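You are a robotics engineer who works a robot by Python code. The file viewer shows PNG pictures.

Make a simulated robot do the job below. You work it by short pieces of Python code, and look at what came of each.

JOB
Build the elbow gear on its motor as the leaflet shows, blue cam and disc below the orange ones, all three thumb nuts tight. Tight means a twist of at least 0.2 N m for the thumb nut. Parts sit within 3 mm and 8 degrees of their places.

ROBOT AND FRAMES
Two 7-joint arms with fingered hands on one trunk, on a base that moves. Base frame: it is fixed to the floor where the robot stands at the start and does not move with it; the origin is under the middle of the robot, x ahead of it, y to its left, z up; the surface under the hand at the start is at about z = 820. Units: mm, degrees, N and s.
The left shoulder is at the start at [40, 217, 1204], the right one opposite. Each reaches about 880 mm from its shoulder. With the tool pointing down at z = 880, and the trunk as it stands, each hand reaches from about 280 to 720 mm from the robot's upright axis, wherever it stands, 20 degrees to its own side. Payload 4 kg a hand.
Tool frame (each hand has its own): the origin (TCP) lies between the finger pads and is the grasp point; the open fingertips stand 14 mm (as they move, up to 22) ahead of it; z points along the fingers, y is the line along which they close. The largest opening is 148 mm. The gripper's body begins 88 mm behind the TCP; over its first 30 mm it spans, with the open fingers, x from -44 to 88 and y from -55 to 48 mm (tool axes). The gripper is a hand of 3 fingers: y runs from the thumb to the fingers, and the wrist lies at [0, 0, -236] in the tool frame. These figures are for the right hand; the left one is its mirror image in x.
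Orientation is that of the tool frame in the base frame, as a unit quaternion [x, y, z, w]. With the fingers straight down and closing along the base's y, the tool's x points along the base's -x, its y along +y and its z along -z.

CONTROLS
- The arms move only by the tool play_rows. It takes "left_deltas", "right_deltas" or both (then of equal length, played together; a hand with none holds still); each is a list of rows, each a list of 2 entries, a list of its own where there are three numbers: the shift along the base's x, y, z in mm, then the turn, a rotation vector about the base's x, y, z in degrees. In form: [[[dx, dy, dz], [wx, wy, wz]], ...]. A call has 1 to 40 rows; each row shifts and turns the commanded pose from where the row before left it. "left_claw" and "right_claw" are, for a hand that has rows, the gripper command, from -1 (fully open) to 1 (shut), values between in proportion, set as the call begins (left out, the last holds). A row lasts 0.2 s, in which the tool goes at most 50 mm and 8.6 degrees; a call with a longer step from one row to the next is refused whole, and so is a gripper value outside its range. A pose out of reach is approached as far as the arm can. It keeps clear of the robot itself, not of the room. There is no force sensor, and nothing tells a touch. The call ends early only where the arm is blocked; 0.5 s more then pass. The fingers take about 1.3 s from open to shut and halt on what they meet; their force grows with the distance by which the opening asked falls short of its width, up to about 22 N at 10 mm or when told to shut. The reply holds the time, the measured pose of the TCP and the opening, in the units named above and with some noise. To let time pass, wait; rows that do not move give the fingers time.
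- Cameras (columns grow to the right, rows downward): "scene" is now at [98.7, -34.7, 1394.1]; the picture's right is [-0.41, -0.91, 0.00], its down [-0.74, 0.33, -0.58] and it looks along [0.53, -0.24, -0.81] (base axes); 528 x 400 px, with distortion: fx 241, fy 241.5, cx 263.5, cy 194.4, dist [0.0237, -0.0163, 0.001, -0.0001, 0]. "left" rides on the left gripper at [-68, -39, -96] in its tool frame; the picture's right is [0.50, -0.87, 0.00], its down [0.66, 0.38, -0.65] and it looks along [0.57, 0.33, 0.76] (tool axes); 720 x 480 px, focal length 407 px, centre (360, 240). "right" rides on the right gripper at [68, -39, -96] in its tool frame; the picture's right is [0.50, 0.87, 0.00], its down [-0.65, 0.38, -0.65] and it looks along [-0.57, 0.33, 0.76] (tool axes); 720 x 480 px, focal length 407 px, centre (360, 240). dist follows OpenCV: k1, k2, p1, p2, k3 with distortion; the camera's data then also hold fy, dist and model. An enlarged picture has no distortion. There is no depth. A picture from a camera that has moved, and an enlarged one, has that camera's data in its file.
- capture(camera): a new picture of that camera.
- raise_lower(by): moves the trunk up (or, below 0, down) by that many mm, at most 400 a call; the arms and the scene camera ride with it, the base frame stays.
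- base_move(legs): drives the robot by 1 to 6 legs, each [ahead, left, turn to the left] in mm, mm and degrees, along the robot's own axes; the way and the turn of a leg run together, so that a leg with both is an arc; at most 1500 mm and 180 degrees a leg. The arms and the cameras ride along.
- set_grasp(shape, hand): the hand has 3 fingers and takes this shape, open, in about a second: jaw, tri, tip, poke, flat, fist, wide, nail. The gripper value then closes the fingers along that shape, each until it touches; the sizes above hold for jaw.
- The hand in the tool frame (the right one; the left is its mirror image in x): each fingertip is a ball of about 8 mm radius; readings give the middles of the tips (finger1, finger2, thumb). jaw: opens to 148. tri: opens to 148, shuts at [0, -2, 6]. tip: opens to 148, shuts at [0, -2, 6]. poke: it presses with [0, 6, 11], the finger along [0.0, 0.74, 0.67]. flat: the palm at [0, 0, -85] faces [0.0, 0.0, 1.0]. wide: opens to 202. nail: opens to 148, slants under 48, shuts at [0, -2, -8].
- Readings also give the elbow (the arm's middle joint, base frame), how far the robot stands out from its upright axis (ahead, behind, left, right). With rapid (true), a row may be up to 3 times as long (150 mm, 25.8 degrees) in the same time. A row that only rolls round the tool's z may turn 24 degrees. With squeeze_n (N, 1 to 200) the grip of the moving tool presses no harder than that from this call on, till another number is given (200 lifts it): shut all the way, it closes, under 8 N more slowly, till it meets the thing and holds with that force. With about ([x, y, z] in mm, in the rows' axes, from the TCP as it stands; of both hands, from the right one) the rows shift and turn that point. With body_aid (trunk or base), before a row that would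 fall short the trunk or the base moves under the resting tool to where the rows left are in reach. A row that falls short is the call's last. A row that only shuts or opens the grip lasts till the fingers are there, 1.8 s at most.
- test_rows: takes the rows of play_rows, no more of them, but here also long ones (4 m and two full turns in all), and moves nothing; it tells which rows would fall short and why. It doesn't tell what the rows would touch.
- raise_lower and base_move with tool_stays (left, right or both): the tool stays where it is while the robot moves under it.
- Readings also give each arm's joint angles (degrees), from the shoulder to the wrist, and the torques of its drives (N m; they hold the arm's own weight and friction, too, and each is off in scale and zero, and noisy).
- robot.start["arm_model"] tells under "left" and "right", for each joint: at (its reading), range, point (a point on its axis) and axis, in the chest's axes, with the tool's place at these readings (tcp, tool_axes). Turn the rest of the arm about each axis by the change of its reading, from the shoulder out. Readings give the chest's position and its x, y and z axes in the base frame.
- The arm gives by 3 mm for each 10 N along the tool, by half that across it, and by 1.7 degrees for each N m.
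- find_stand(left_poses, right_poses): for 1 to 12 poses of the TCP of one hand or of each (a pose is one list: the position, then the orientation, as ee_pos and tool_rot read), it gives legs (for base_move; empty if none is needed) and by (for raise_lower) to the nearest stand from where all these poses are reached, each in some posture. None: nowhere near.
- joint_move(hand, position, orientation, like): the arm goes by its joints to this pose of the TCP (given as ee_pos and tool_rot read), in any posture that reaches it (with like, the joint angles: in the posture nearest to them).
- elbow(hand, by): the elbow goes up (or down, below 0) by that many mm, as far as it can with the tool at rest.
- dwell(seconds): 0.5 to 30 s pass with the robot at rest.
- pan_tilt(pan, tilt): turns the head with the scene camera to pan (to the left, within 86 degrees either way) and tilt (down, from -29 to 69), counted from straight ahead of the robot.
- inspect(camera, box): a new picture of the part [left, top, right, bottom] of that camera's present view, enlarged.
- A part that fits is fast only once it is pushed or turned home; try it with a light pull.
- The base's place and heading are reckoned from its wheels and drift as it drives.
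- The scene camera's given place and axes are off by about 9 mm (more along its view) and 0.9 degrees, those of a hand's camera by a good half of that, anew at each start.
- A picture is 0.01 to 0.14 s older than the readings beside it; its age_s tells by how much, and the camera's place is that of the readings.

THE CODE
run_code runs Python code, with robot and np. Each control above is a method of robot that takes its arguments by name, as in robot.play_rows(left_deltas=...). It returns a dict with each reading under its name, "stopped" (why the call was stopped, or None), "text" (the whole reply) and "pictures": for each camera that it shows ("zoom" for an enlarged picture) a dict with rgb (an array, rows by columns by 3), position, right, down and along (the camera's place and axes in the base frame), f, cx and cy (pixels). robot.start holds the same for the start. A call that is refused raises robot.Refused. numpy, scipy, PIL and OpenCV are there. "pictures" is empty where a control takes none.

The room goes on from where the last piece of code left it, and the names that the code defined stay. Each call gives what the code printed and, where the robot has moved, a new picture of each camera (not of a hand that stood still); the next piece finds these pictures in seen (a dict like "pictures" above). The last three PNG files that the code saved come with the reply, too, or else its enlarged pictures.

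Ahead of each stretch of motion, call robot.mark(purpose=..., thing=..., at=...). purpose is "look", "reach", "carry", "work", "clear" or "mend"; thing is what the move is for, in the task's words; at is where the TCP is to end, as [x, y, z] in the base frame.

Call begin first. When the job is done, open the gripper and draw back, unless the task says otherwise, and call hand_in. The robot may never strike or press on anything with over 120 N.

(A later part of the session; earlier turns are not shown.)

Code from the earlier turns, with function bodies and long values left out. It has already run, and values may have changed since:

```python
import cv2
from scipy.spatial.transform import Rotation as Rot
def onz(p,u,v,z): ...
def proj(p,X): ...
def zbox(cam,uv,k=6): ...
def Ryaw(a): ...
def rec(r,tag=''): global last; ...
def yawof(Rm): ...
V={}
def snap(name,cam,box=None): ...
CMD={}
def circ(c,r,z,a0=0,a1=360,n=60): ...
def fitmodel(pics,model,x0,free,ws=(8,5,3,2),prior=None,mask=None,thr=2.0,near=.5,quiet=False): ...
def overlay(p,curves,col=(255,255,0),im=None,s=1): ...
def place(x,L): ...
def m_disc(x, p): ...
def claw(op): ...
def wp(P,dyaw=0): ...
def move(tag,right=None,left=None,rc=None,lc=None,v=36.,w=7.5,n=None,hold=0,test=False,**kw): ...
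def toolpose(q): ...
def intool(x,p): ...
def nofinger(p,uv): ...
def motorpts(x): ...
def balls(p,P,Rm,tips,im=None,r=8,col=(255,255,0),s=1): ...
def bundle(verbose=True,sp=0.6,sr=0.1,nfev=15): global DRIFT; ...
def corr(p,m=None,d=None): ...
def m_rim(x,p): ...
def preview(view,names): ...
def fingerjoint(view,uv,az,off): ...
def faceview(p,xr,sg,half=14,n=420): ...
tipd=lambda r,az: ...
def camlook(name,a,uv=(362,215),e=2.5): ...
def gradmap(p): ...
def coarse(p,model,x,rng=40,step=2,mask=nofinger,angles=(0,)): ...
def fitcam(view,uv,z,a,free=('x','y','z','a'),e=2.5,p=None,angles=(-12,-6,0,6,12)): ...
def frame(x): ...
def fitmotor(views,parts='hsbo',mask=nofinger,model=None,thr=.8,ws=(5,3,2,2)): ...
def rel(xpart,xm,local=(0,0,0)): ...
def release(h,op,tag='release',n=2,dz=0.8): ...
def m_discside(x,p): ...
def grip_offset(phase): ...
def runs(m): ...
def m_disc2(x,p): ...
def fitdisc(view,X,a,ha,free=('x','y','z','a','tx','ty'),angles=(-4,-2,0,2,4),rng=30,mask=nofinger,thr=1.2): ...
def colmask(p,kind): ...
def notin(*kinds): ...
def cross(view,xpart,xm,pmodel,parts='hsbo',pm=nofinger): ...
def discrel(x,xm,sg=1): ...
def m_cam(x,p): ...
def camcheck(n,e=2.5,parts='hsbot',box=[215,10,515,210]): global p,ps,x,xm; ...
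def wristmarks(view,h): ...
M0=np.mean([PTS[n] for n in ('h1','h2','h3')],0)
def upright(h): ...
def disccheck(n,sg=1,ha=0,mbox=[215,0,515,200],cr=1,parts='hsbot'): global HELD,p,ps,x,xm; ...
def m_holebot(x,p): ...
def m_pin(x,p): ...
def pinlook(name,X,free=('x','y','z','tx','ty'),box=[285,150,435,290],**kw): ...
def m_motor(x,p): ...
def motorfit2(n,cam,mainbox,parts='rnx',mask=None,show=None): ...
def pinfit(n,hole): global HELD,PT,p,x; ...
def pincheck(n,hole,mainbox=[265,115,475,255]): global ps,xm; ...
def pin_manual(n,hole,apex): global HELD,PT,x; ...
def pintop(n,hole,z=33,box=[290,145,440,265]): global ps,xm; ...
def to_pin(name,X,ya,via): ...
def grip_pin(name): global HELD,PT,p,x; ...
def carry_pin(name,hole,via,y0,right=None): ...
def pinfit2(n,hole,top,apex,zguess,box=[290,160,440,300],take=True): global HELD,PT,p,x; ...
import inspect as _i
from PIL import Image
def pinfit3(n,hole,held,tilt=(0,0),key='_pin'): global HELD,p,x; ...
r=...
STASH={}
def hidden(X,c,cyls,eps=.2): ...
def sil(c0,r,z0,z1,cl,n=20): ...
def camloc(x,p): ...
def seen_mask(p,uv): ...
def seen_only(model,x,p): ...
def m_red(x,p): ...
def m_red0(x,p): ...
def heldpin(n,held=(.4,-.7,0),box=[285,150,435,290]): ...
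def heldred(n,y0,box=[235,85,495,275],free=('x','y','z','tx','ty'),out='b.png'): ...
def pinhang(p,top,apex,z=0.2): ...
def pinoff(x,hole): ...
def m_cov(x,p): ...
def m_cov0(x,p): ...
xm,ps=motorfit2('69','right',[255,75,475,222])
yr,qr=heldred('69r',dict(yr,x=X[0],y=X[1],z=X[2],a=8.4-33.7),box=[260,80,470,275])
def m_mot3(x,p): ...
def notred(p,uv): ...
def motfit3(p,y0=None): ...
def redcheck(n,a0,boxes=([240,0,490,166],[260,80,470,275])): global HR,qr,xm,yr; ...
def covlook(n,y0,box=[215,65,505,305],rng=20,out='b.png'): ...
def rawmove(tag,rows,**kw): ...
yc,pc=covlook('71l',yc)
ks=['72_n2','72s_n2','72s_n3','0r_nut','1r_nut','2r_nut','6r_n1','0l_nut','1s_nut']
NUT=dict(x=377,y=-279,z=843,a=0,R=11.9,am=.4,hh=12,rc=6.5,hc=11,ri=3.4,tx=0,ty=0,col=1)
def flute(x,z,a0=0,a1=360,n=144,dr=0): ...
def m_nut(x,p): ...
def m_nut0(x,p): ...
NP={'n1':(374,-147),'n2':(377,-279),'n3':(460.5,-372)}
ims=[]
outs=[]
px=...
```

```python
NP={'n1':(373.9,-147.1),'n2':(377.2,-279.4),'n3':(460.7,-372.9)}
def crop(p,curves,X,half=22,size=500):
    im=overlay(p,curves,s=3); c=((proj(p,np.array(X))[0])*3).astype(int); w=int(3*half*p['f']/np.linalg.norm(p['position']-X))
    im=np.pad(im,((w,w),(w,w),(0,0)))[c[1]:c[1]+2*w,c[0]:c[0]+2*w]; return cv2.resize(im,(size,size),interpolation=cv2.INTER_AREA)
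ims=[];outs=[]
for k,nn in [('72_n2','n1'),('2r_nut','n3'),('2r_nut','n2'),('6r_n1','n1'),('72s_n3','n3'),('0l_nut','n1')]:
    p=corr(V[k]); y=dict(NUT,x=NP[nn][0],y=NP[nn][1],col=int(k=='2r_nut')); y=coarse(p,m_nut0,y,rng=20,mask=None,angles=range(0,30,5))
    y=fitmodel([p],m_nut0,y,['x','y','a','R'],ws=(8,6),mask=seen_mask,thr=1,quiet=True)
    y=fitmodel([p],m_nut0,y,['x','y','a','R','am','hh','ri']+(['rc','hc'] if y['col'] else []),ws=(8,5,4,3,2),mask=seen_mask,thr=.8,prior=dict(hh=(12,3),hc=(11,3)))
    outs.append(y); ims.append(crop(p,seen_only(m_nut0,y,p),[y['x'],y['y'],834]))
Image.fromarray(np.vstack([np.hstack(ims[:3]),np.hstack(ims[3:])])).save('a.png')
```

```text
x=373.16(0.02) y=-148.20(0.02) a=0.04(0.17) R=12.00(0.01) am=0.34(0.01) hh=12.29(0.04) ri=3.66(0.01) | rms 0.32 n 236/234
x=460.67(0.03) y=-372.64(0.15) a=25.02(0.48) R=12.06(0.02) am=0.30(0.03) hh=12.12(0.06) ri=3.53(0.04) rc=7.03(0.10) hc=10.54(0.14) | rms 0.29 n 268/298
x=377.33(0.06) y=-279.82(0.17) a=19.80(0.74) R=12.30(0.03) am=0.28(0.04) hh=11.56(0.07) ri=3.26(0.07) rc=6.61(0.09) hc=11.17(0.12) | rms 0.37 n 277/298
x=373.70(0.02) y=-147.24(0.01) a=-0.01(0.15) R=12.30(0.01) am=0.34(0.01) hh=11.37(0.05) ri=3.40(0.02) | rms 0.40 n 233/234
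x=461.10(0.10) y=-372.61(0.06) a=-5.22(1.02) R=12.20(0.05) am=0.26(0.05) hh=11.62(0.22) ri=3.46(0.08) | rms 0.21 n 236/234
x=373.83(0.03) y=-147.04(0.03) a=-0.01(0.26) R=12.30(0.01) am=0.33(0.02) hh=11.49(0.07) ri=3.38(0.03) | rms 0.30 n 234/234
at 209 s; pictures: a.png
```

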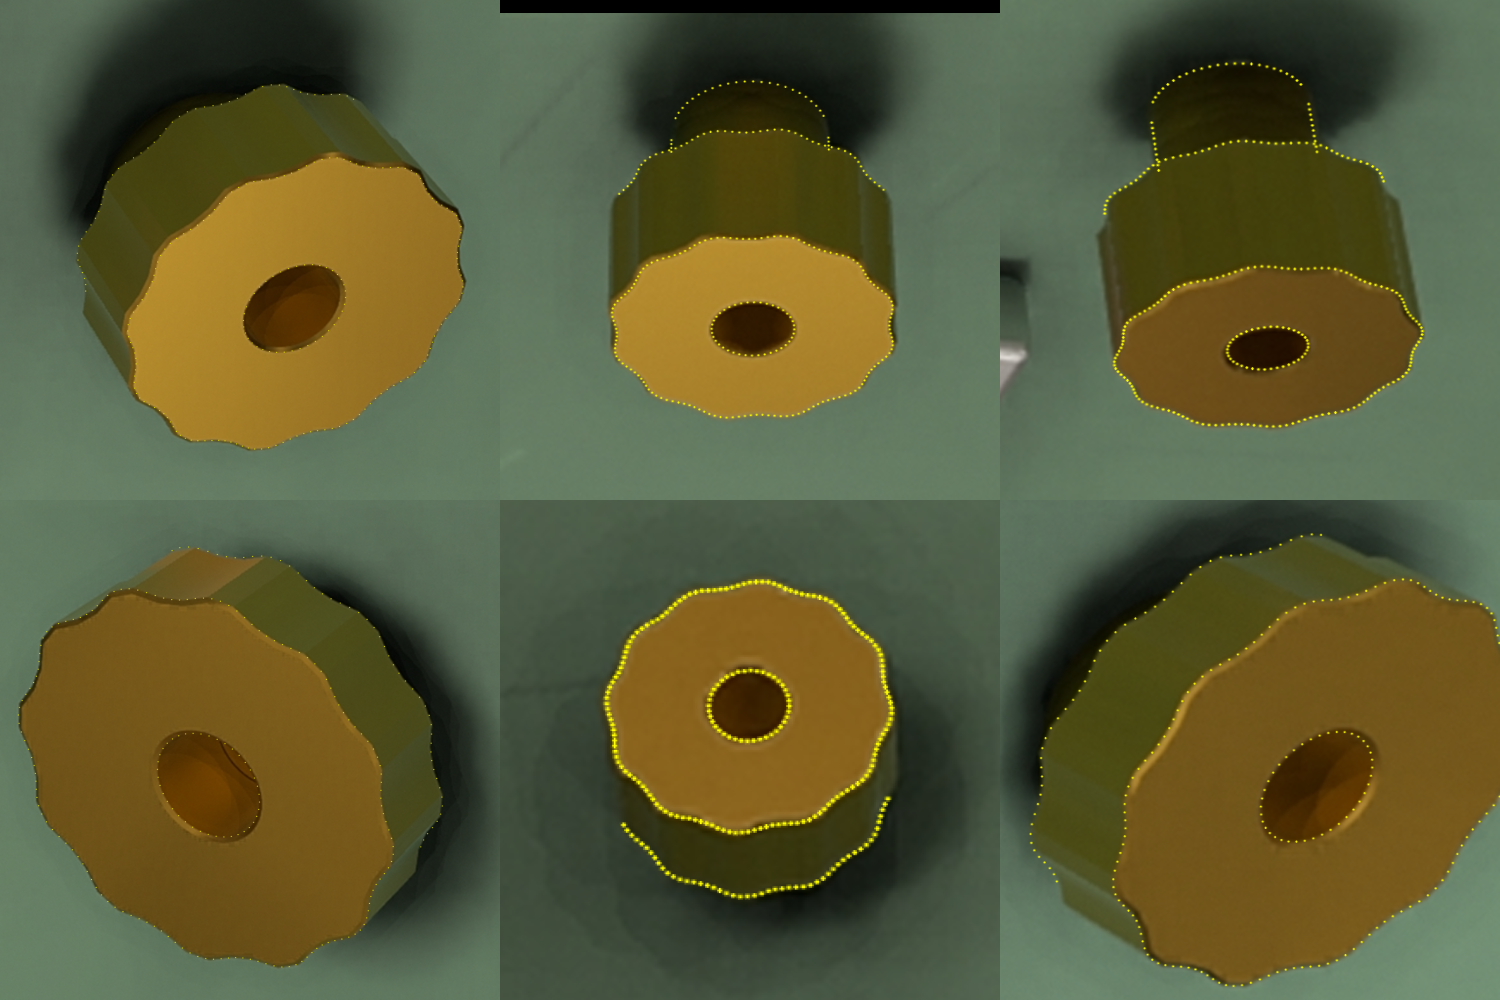

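```python
NUT.update(R=12.2,am=.33,hh=11.8,rc=6.9,hc=11.2,ri=3.45)
PR=CMD['right'][0].copy(); PL=CMD['left'][0].copy()
robot.mark(purpose='clear',thing='red output',at=[PR[0],PR[1],968])
move('release red',right=[wp(PR+[0,0,.3])],n=2,rc=claw(28))
move('up, lift cover',right=[wp(PR+[0,0,33])],left=[wp(PL+[0,0,22])],n=4)
snap('73_top','right',[220,0,510,193]); p=corr(V['73_top']); xm=motfit3(p)
snap('73r','right',[260,40,470,235]); q=corr(V['73r'])
y=dict(yr,x=xm['x'],y=xm['y'],z=xm['z']+59,tx=0,ty=0); y=coarse(q,m_red,y,rng=10,step=1)
y=fitmodel([q],m_red,y,['x','y','z','tx','ty'],ws=(5,4,3,2),mask=seen_mask,thr=1,prior=dict(tx=(0,1),ty=(0,1))); print('red top',rel(y,xm))
Image.fromarray(overlay(q,seen_only(m_red,y,q),s=1)).save('a.png')
yc,pc=covlook('73l',dict(yc,z=yc['z']+22))
```

```text
right [ 472.  -180.   933.2] yaw 53.08 z axis [ 0.2  -0.15] open 26.8 q [78.1, 5.1, -82.9, 107.2, -142.8, 123.2, 87.4] elbow [451.8, -457.7, 1133.8] t 210.3
   cmd [ 471.57 -179.54  935.52] yaw 53.00 err [ 0.43 -0.46 -2.32] tips [[17.3, 9.8, 5.7], [-18.4, 11.3, 5.0], [0.3, -21.6, 6.4]]
["right joints allow a turn about the tool's z of: [100.0, -280.0]"]
right [ 473.7 -179.2  965.1] yaw 53.08 z axis [ 0.2  -0.15] open 26.8 q [81.6, 4.7, -80.8, 107.4, -140.1, 125.4, 86.9] elbow [455.4, -455.6, 1156.0] t 211.7
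   cmd [ 471.57 -179.54  968.22] yaw 53.00 err [ 2.13  0.34 -3.12] tips [[18.8, 11.3, 6.1], [-19.1, 10.5, 5.7], [0.0, -21.9, 5.6]]
left [491.4  92.2 865.2] yaw -42.20 z axis [-0.02  0.26] open 33.5 q [93.8, 66.3, -116.6, 125.6, -127.2, 83.9, -87.6] elbow [361.8, 319.4, 1200.1] t 211.7
   cmd [490.69  91.56 862.41] yaw -42.10 err [0.71 0.64 2.79] tips [[-21.9, 10.9, 5.6], [17.9, 10.9, 4.8], [-0.2, -24.5, 6.2]]
["left joints allow a turn about the tool's z of: [90.0, -290.0]", "right joints allow a turn about the tool's z of: [100.0, -280.0]"]
x=471.50(0.02) y=-180.14(0.03) z=881.08(0.09) a=262.92(0.04) tx=0.01(0.05) ty=-0.09(0.04) | rms 0.38 n 300/334
x=472.06(0.03) y=-180.24(0.07) z=939.84(0.14) tx=-0.03(0.10) ty=-0.15(0.07) | rms 0.42 n 318/380
red top (array([ 0.66, -0.1 , 58.75]), np.float64(334.6463295170843), array([-0.04, -0.05]))
x=492.22(0.04) y=89.74(0.04) z=861.45(0.09) a=48.67(0.10) tx=0.18(0.10) ty=-0.35(0.10) | rms 0.57 n 253/450
cover in tool [-1.59 -1.66  4.94]
at 212 s; pictures: scene, right, left, a.png, b.png
```

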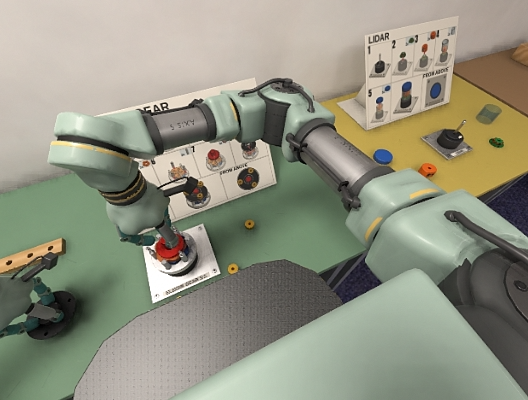

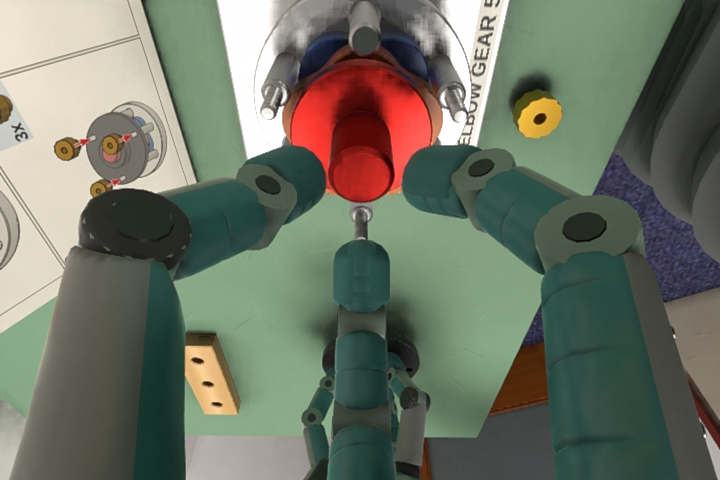

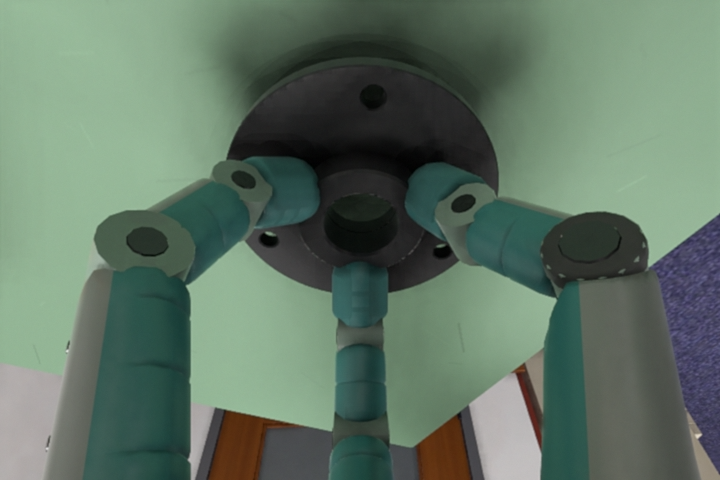

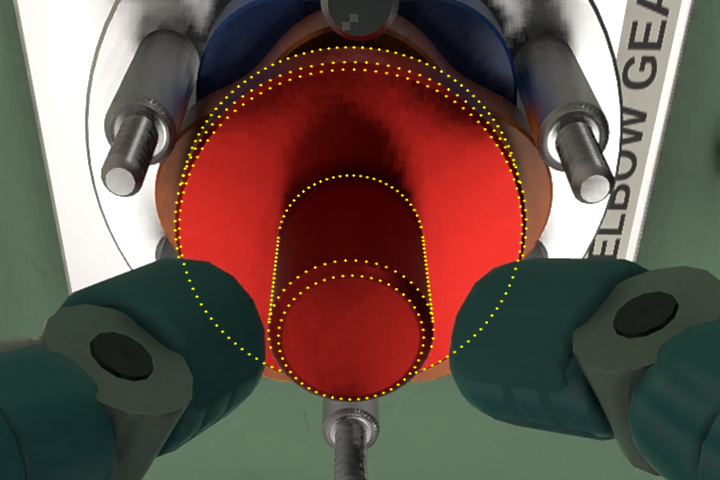

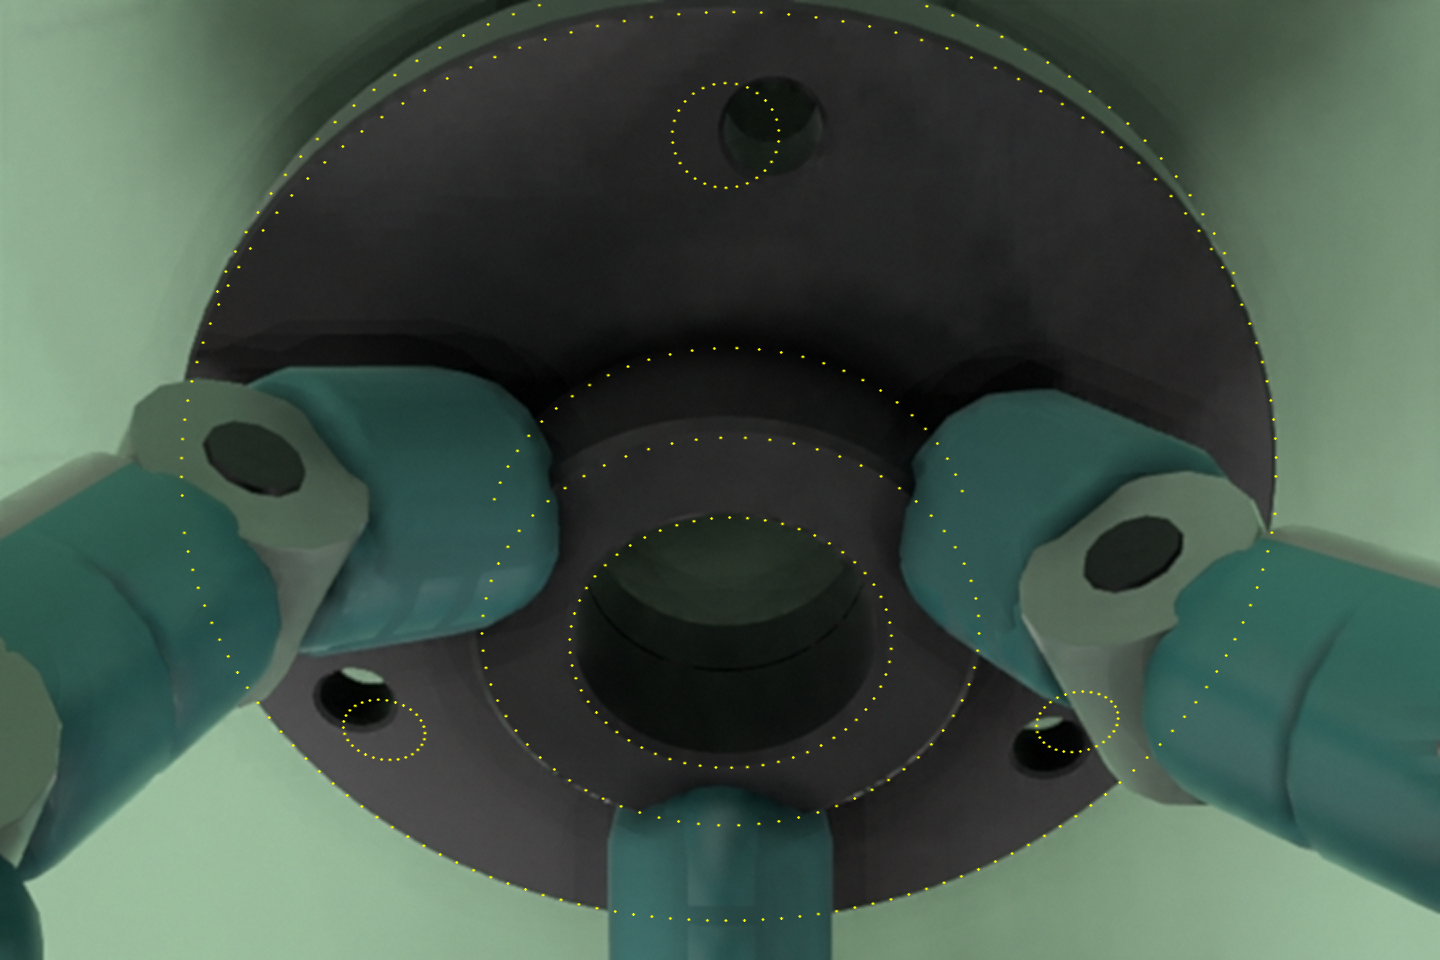

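```python
def covlook(n,y0,box=[215,50,505,305],rng=16,out='b.png',angles=(0,),take=True):
    if take: snap(n,'left',box)
    p=corr(V[n]); y=coarse(p,m_cov,y0,rng=rng,step=1,angles=angles)
    y=fitmodel([p],m_cov,y,['x','y','a'],ws=(6,4),mask=seen_mask,thr=.8,quiet=True)
    y=fitmodel([p],m_cov,y,['x','y','z','a','tx','ty'],ws=(5,4,3,2),mask=seen_mask,thr=.7,prior=dict(tx=(0,3),ty=(0,3)))
    Pt,Rt=toolpose(p); print('cover in tool',intool(y,p),'a-yaw',round(y['a']-yawof(Rt),2)); Image.fromarray(overlay(p,seen_only(m_cov,y,p),s=2)).save(out); return y,p
yc,pc=covlook('73l',yc,angles=np.arange(-8,1,1.),take=False,out='a.png')
r=robot.capture(camera='left'); print(r['clock'],r['left_fingertips'],r['left_opening'])
yc,pc=covlook('74l',yc)
Image.fromarray(snap('74s','scene',zbox('scene',(52,312)))['rgb']).save('c.png')
```

```text
x=492.79(0.04) y=89.42(0.05) z=861.70(0.09) a=43.19(0.08) tx=0.22(0.10) ty=0.22(0.10) | rms 0.59 n 324/450
cover in tool [-2.22 -1.51  4.69] a-yaw 85.21
Traceback (most recent call last):
  File "code132", line 8, in <module>
    r=robot.capture(camera='left'); print(r['clock'],r['left_fingertips'],r['left_opening'])
                                          ~^^^^^^^^^
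KeyError: 'clock'
at 212 s; pictures: a.png
```

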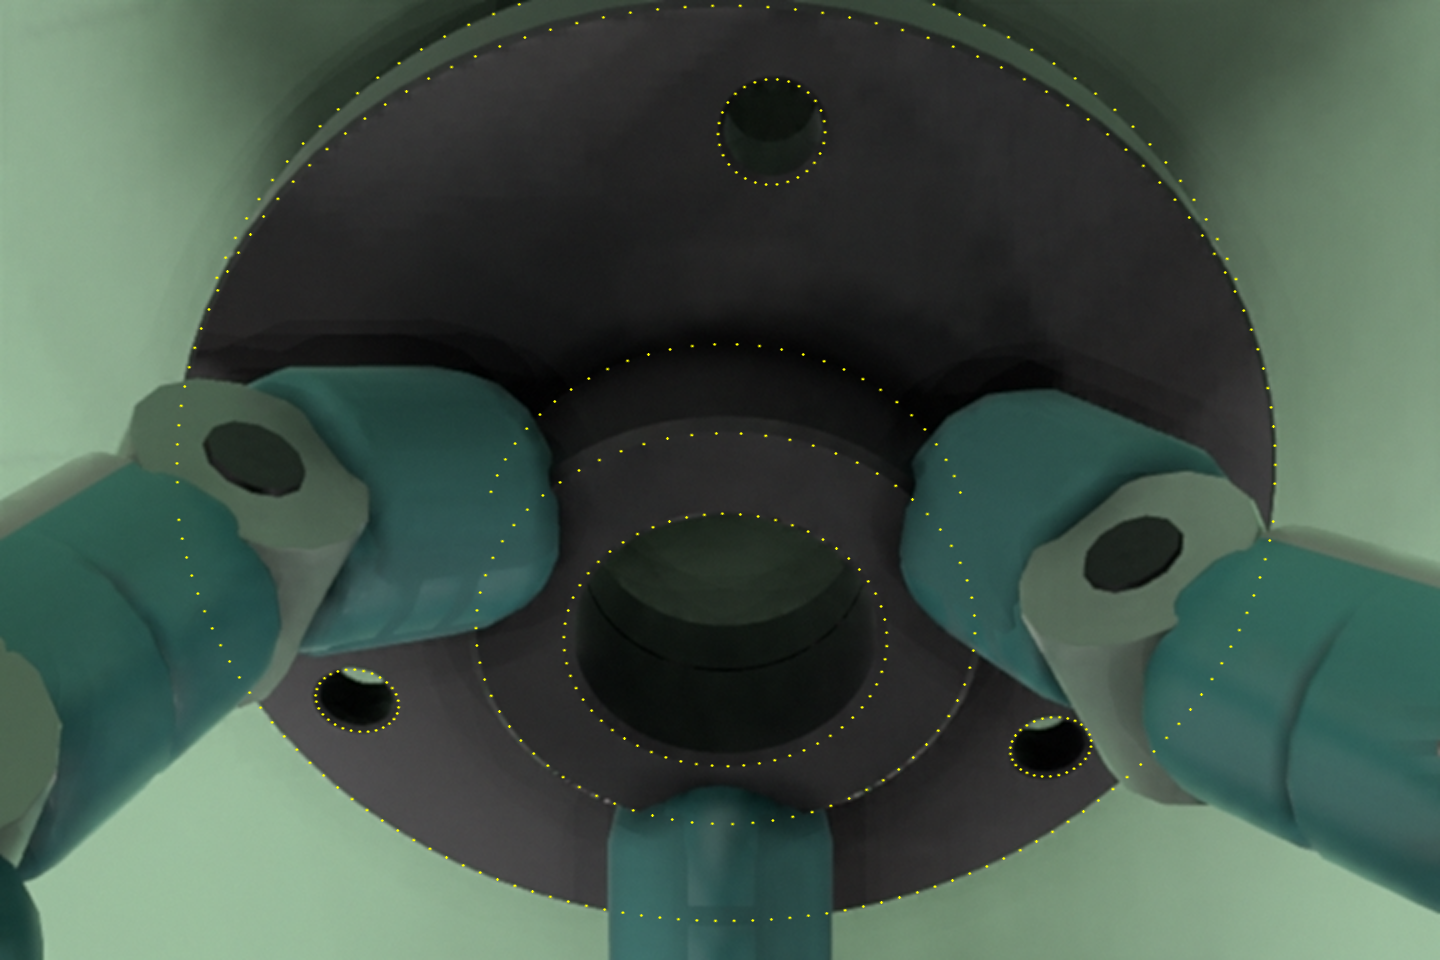

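```python
snap('74l','left',[215,50,505,305])
r=rec(robot.dwell(seconds=3),'dwell'); print(r['left_fingertips'],r['left_opening'])
yc,pc=covlook('75l',yc)
a=V['74l']['rgb'].astype(np.float32).mean(2); b=V['75l']['rgb'].astype(np.float32).mean(2)
def shift(a,b,u,v,w=30):
    A=a[v-w:v+w,u-w:u+w]; B=b[v-w:v+w,u-w:u+w]; M=np.eye(2,3,dtype=np.float32)
    cv2.findTransformECC(A,B,M,cv2.MOTION_TRANSLATION,(3,100,1e-5),None,3); return M[:,2]
for nm,(u,v) in dict(hole=(386,66),h2=(178,350),h3=(524,373),bore=(363,300),f1=(127,230),f2=(567,276)).items(): print(nm,shift(a,b,u,v))
Image.fromarray(snap('75s','scene',zbox('scene',(52,312)))['rgb']).save('c.png')
```

```text
[[-21.1, 12.3, 4.4], [19.1, 9.4, 4.4], [-0.2, -24.5, 6.2]] 33.4
x=492.47(0.03) y=89.98(0.04) z=861.33(0.07) a=44.97(0.07) tx=0.62(0.08) ty=-0.04(0.08) | rms 0.52 n 339/450
cover in tool [-1.56 -1.25  4.87] a-yaw 86.99
hole [-8.45  3.51]
h2 [3.51 7.38]
h3 [-1.05 -0.06]
bore [1.11 2.67]
f1 [-0.2   7.59]
f2 [-1.9   0.51]
at 215 s; pictures: scene, b.png, c.png
```

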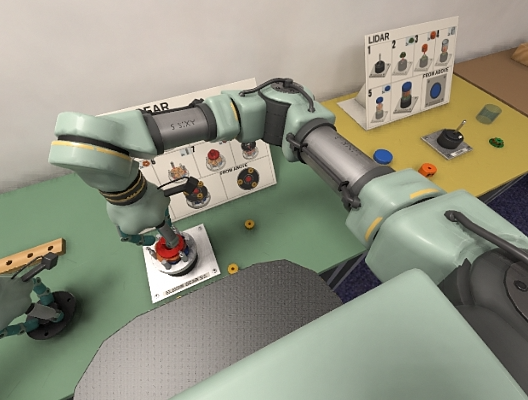

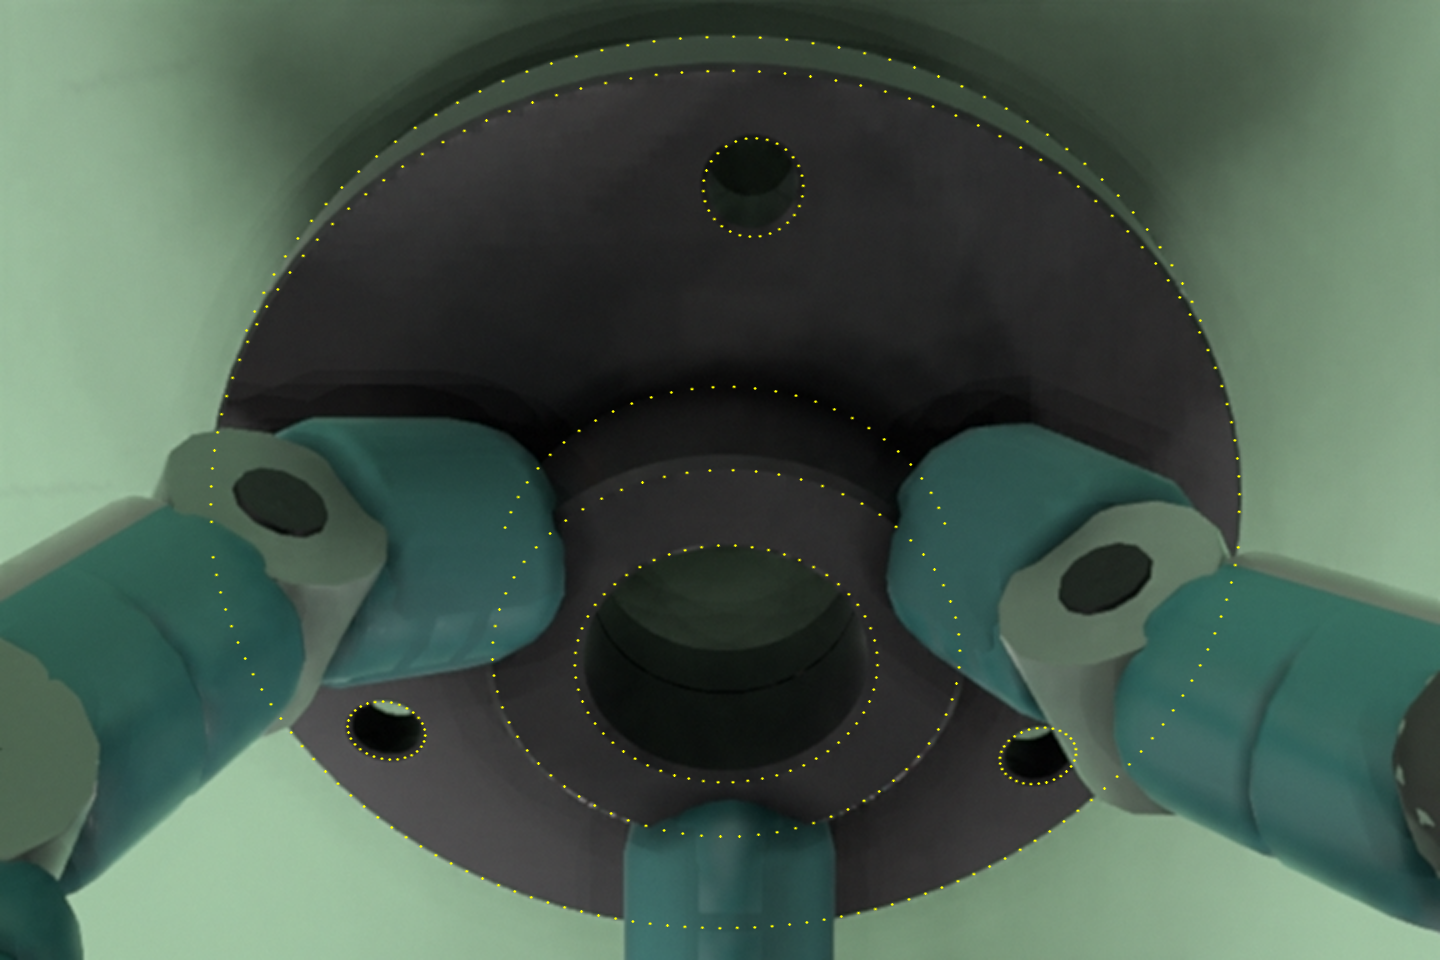

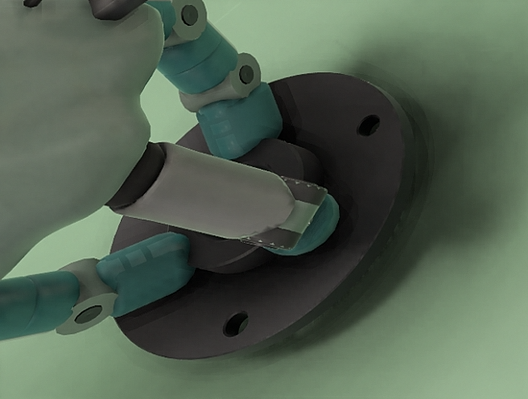

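```python
HC=intool(yc,pc); yaC=82.7-86.7
TCv=M0+[0,0,59+5+18.6]-Ryaw(yaC)@HC-[-.7,1.2,2.5]; print(TCv)
PR=CMD['right'][0].copy(); PL=CMD['left'][0].copy()
rvr=np.degrees(Rot.from_matrix(Ryaw(53)@CMD['right'][1].T).as_rotvec())
TN=np.array([*NP['n3'],843+2.0])-Ryaw(53)@np.array([0,0.3,0]); print(TN,rvr)
Lp=[wp([490,80,930],4),wp([484,0,978],12),wp([TCv[0]+2,TCv[1]+45,982],22.1),wp([TCv[0],TCv[1],978]),wp(TCv)]
Rp_=[([470,-215,975],rvr),wp([462,-345,950]),wp([TN[0],TN[1],895]),wp([TN[0],TN[1],865]),wp(TN)]
move('t',left=Lp,right=Rp_,v=24,w=8,test=True)
robot.mark(purpose='carry',thing='cover',at=list(TCv))
move('carry cover',left=Lp,right=Rp_,v=24,w=8,rc=claw(40))
Pt,Rt=toolpose(corr(snap('76_full','left'))); X=Pt+Rt@HC
yc,pc=covlook('76l',dict(yc,x=X[0],y=X[1],z=X[2],a=yawof(Rt)+86.7),angles=np.arange(-5,5.1,1))
Image.fromarray(snap('76s','scene',zbox('scene',(170,240)))['rgb']).save('c.png')
```

```text
[ 471.31 -180.93  966.56]
[ 460.94 -373.08  845.  ] [ 0.1  0.6 -0. ]
17 every row is in reach
left fingertips at the last pose, as now bent (base frame): [[492.0, -169.0, 964.0], [452.0, -169.0, 965.0], [469.0, -204.0, 963.0]]
right fingertips at the last pose, as now bent (base frame): [[441.0, -381.0, 837.0], [464.0, -351.0, 837.0], [479.0, -386.0, 837.0]]
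right [ 461.8 -374.7  840.8] yaw 52.98 z axis [-0.2   0.15] open 38.9 q [66.4, 36.2, -84.4, 119.6, -147.2, 112.0, 75.2] elbow [357.5, -635.0, 1079.8] t 219.3
   cmd [ 460.94 -373.08  845.  ] yaw 53.00 err [ 0.86 -1.62 -4.2 ] tips [[24.1, 13.5, 6.3], [-24.1, 14.4, 6.2], [-0.5, -28.7, 5.3]]
left [ 470.6 -179.4  967.4] yaw -3.67 z axis [-0.11  0.12] open 33.2 q [95.5, 23.8, -96.1, 122.2, -119.3, 101.3, -19.7] elbow [511.2, 97.2, 1235.7] t 219.3
   cmd [ 471.31 -180.93  966.56] yaw -4.00 err [-0.71  1.53  0.84] tips [[-20.8, 11.5, 6.7], [17.7, 11.5, 5.1], [-0.2, -24.5, 6.2]]
["left joints allow a turn about the tool's z of: [160.0, -220.0]", "right joints allow a turn about the tool's z of: [110.0, -280.0]"]
x=471.36(0.04) y=-181.41(0.03) z=963.77(0.08) a=82.85(0.08) tx=-0.17(0.08) ty=0.39(0.10) | rms 0.54 n 344/450
cover in tool [-1.81 -1.24  5.  ] a-yaw 86.59
at 219 s; pictures: scene, right, left, b.png, c.png
```

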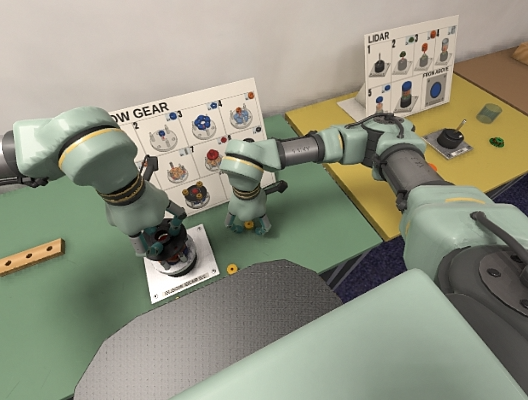

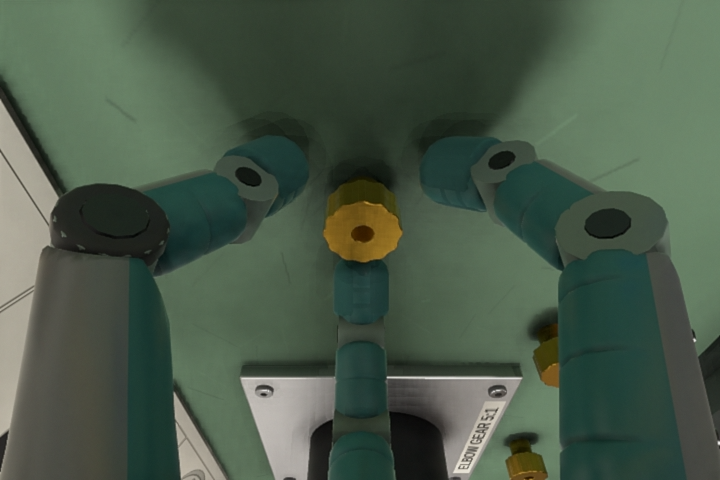

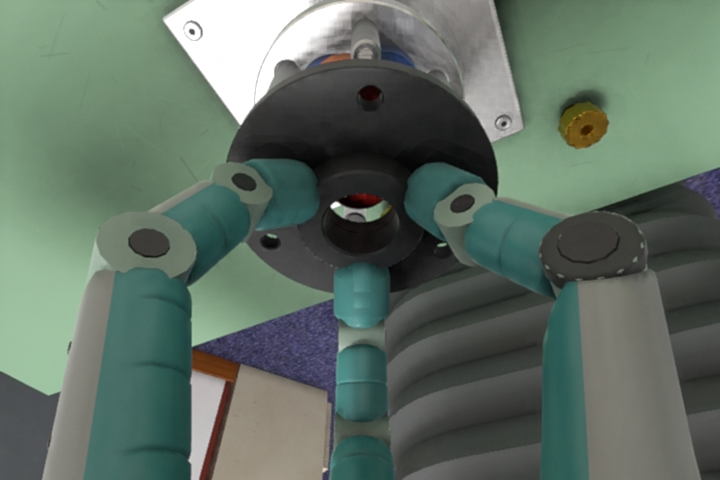

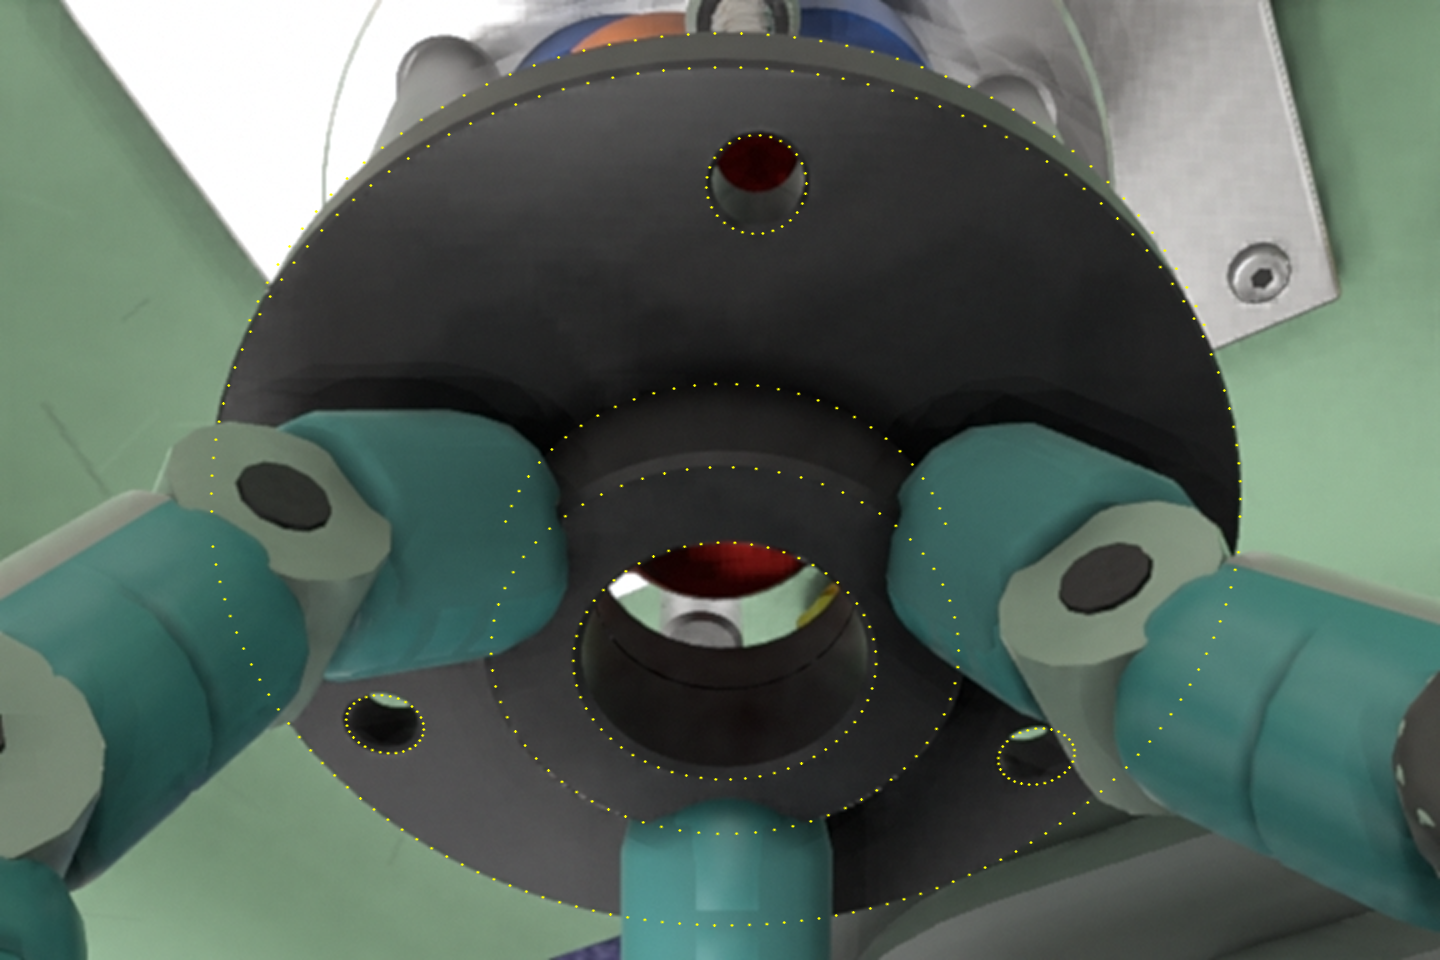

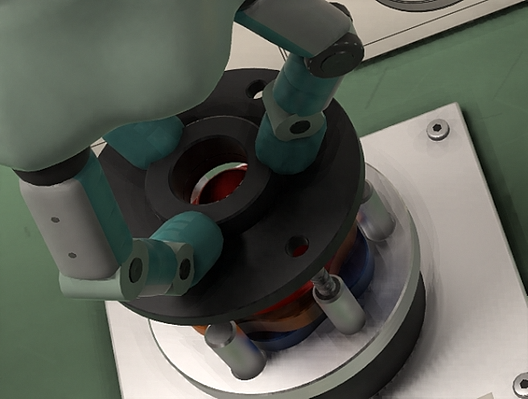

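```python
def notcover(yc):
    def mk(p,uv):
        poly=proj(p,np.vstack(place(yc,[circ((0,0),48.3,-12,n=60),circ((0,0),48.3,-19,n=60)]))); h=cv2.convexHull(poly.astype(np.float32))
        return np.array([cv2.pointPolygonTest(h,(float(u),float(v)),False)<0 for u,v in uv])&nofinger(p,uv)
    return mk
def covcheck(n,box=[235,0,495,173]):
    global xm,ps
    mk=notcover(yc); xm,ps=motorfit2(n,'left',box,parts='rntx',mask=mk,maxaz=125)
    d,a,t=rel(yc,xm,(0,0,-18.6)); print('cover underside',d,'a',round(a%120,2),'tilt',t)
    Image.fromarray(overlay(ps[0],m_motor(xm,ps[0])+seen_only(m_cov,yc,ps[0]),s=2)).save('a.png'); return d,a,t
d,a,t=covcheck('76')
def nutlook(n,cam,y0,box=[295,160,430,280],rng=20,free=('x','y','z','a','tx','ty'),out='b.png',ts=.3,angles=range(0,30,5),take=True,zs=None):
    if take: snap(n,cam,box)
    p=corr(V[n]); y=coarse(p,m_nut,y0,rng=rng,step=1,angles=angles)
    y=fitmodel([p],m_nut,y,['x','y','a'],ws=(6,4),mask=seen_mask,thr=.8,quiet=True)
    pr=dict(tx=(y0['tx'],ts),ty=(y0['ty'],ts))
    if zs: pr['z']=(y0['z'],zs)
    y=fitmodel([p],m_nut,y,list(free),ws=(5,4,3,2),mask=seen_mask,thr=.8,prior=pr)
    print('nut in tool',intool(y,p)); Image.fromarray(overlay(p,seen_only(m_nut,y,p),s=2)).save(out); return y,p
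yn,pn=nutlook('76r','right',dict(NUT,x=NP['n3'][0],y=NP['n3'][1],col=0))
```

```text
x=472.11(0.02) y=-181.27(0.02) z=881.98(0.06) a=262.81(0.02) tx=-0.06(0.03) ty=0.02(0.02) | rms 0.41 n 235/692
screws 2
cover underside [-0.89 -0.27 63.19] a 82.74 tilt [-0.11  0.38]
x=460.15(0.02) y=-371.55(0.06) z=842.76(0.08) a=25.01(0.23) tx=0.65(0.12) ty=0.33(0.15) | rms 0.54 n 208/234
nut in tool [-2.04  1.27 -1.93]
at 219 s; pictures: a.png, b.png
```

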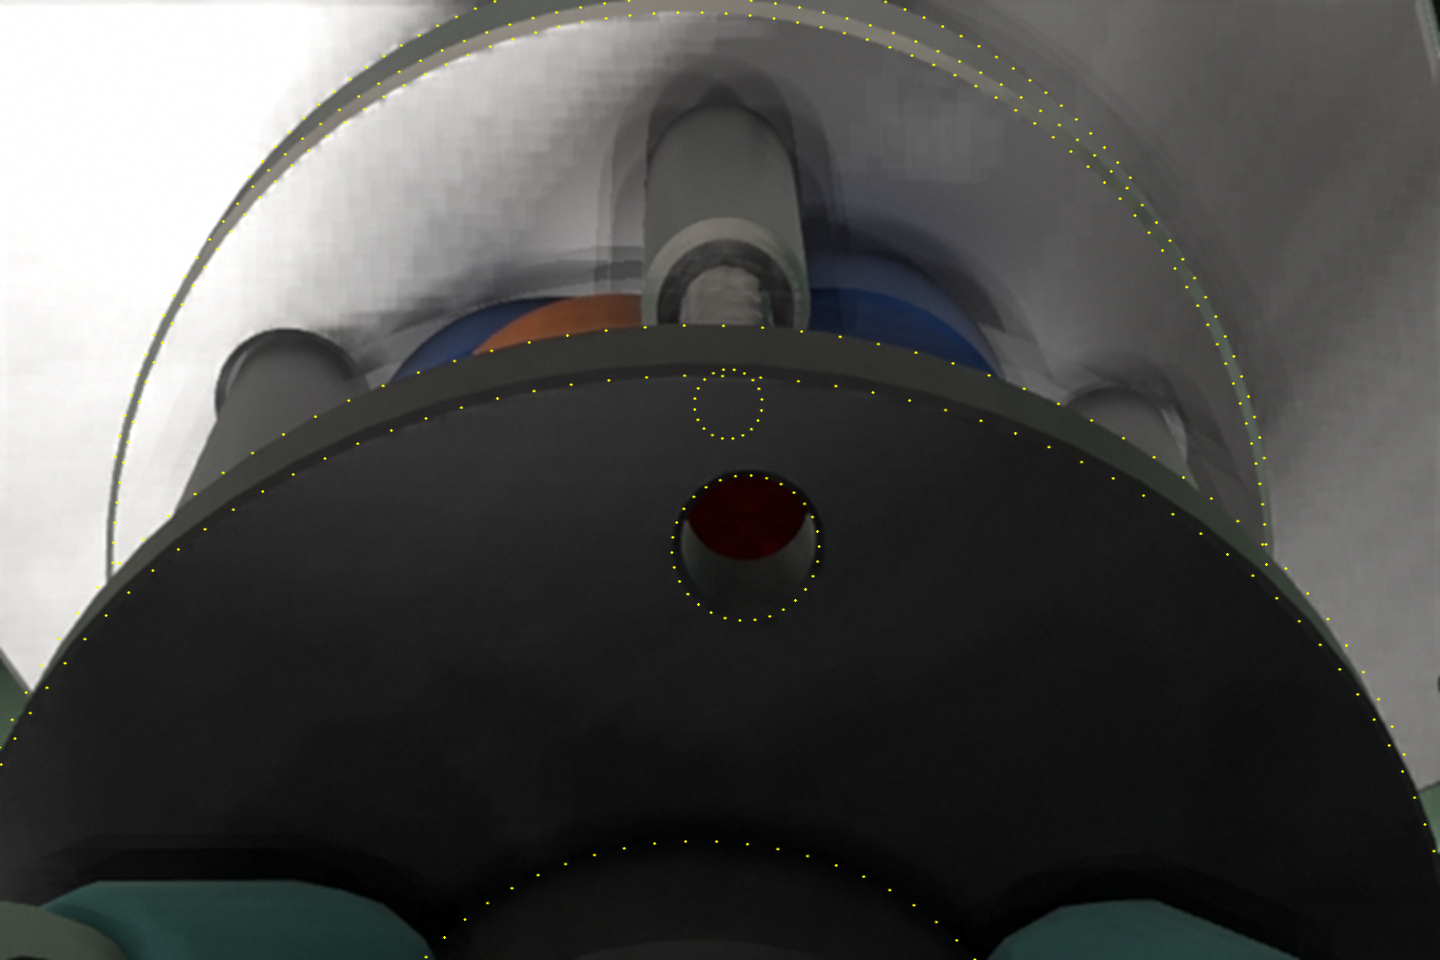

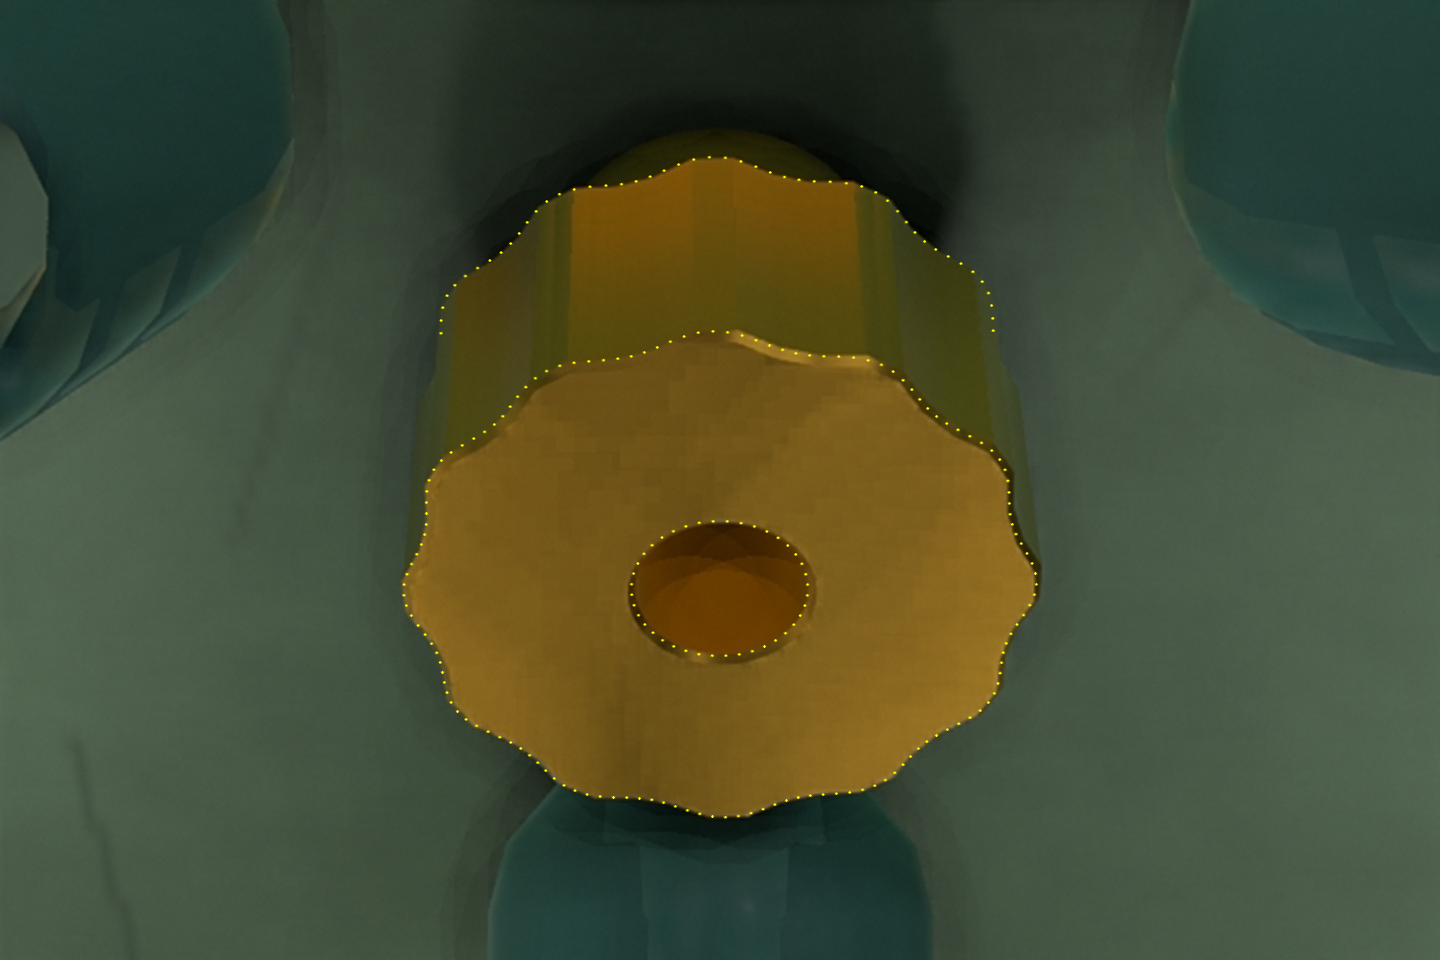

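```python
PR=CMD['right'][0].copy(); PL=CMD['left'][0].copy()
Pr,Rr=toolpose(pn); e=Rr@(intool(yn,pn)-[0,.3,-.3]); e[:2]*=.8; e[2]*=.6; print(e)
move('cover on hub',left=[wp(PL+[1.0,0.2,-2]),wp(PL+[1.0,0.2,-11.5])],right=[wp(PR+e)],v=3)
Pt,Rt=toolpose(corr(snap('77_full','left'))); X=Pt+Rt@intool(yc,pc)
yc,pc=covlook('77l',dict(yc,x=X[0],y=X[1],z=X[2]),angles=np.arange(-5,5.1,1),out='c.png')
d,a,t=covcheck('77')
yn,pn=nutlook('77r','right',yn)
```

```text
[0.37 1.77 0.98]
right [ 461.2 -371.1  842.4] yaw 52.98 z axis [-0.2   0.15] open 38.9 q [66.6, 35.7, -84.4, 119.5, -147.1, 112.3, 75.5] elbow [358.7, -633.7, 1084.1] t 221.1
   cmd [ 461.31 -371.31  845.98] yaw 53.00 err [-0.11  0.21 -3.58] tips [[24.1, 13.5, 6.3], [-24.1, 14.4, 6.2], [-0.5, -28.7, 5.3]]
left [ 470.1 -182.8  955.9] yaw -3.67 z axis [-0.11  0.12] open 18.3 q [94.4, 23.4, -97.0, 121.7, -120.5, 100.5, -19.4] elbow [509.9, 92.9, 1226.5] t 221.1
   cmd [ 472.31 -180.73  955.06] yaw -4.00 err [-2.21 -2.07  0.84] tips [[-14.9, 9.6, 5.9], [13.5, 7.9, 5.5], [0.7, -17.4, 6.6]]
["left joints allow a turn about the tool's z of: [160.0, -220.0]", "right joints allow a turn about the tool's z of: [110.0, -280.0]"]
x=475.93(0.07) y=-185.72(0.08) z=952.26(0.19) a=83.78(0.15) tx=-1.82(0.46) ty=0.74(0.21) | rms 0.64 n 145/450
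cover in tool [-4.39 -3.91  5.4 ] a-yaw 87.49
x=473.08(0.02) y=-180.75(0.02) z=881.38(0.06) a=262.85(0.02) tx=-0.01(0.03) ty=0.09(0.02) | rms 0.39 n 229/692
screws 2
cover underside [ 2.52 -5.57 52.29] a 83.63 tilt [-1.81  0.65]
x=462.04(0.02) y=-372.93(0.06) z=842.79(0.08) a=25.09(0.22) tx=0.79(0.10) ty=0.31(0.15) | rms 0.51 n 230/234
nut in tool [ 0.83 -0.49 -0.4 ]
at 222 s; pictures: scene, right, left, c.png, a.png, b.png
```

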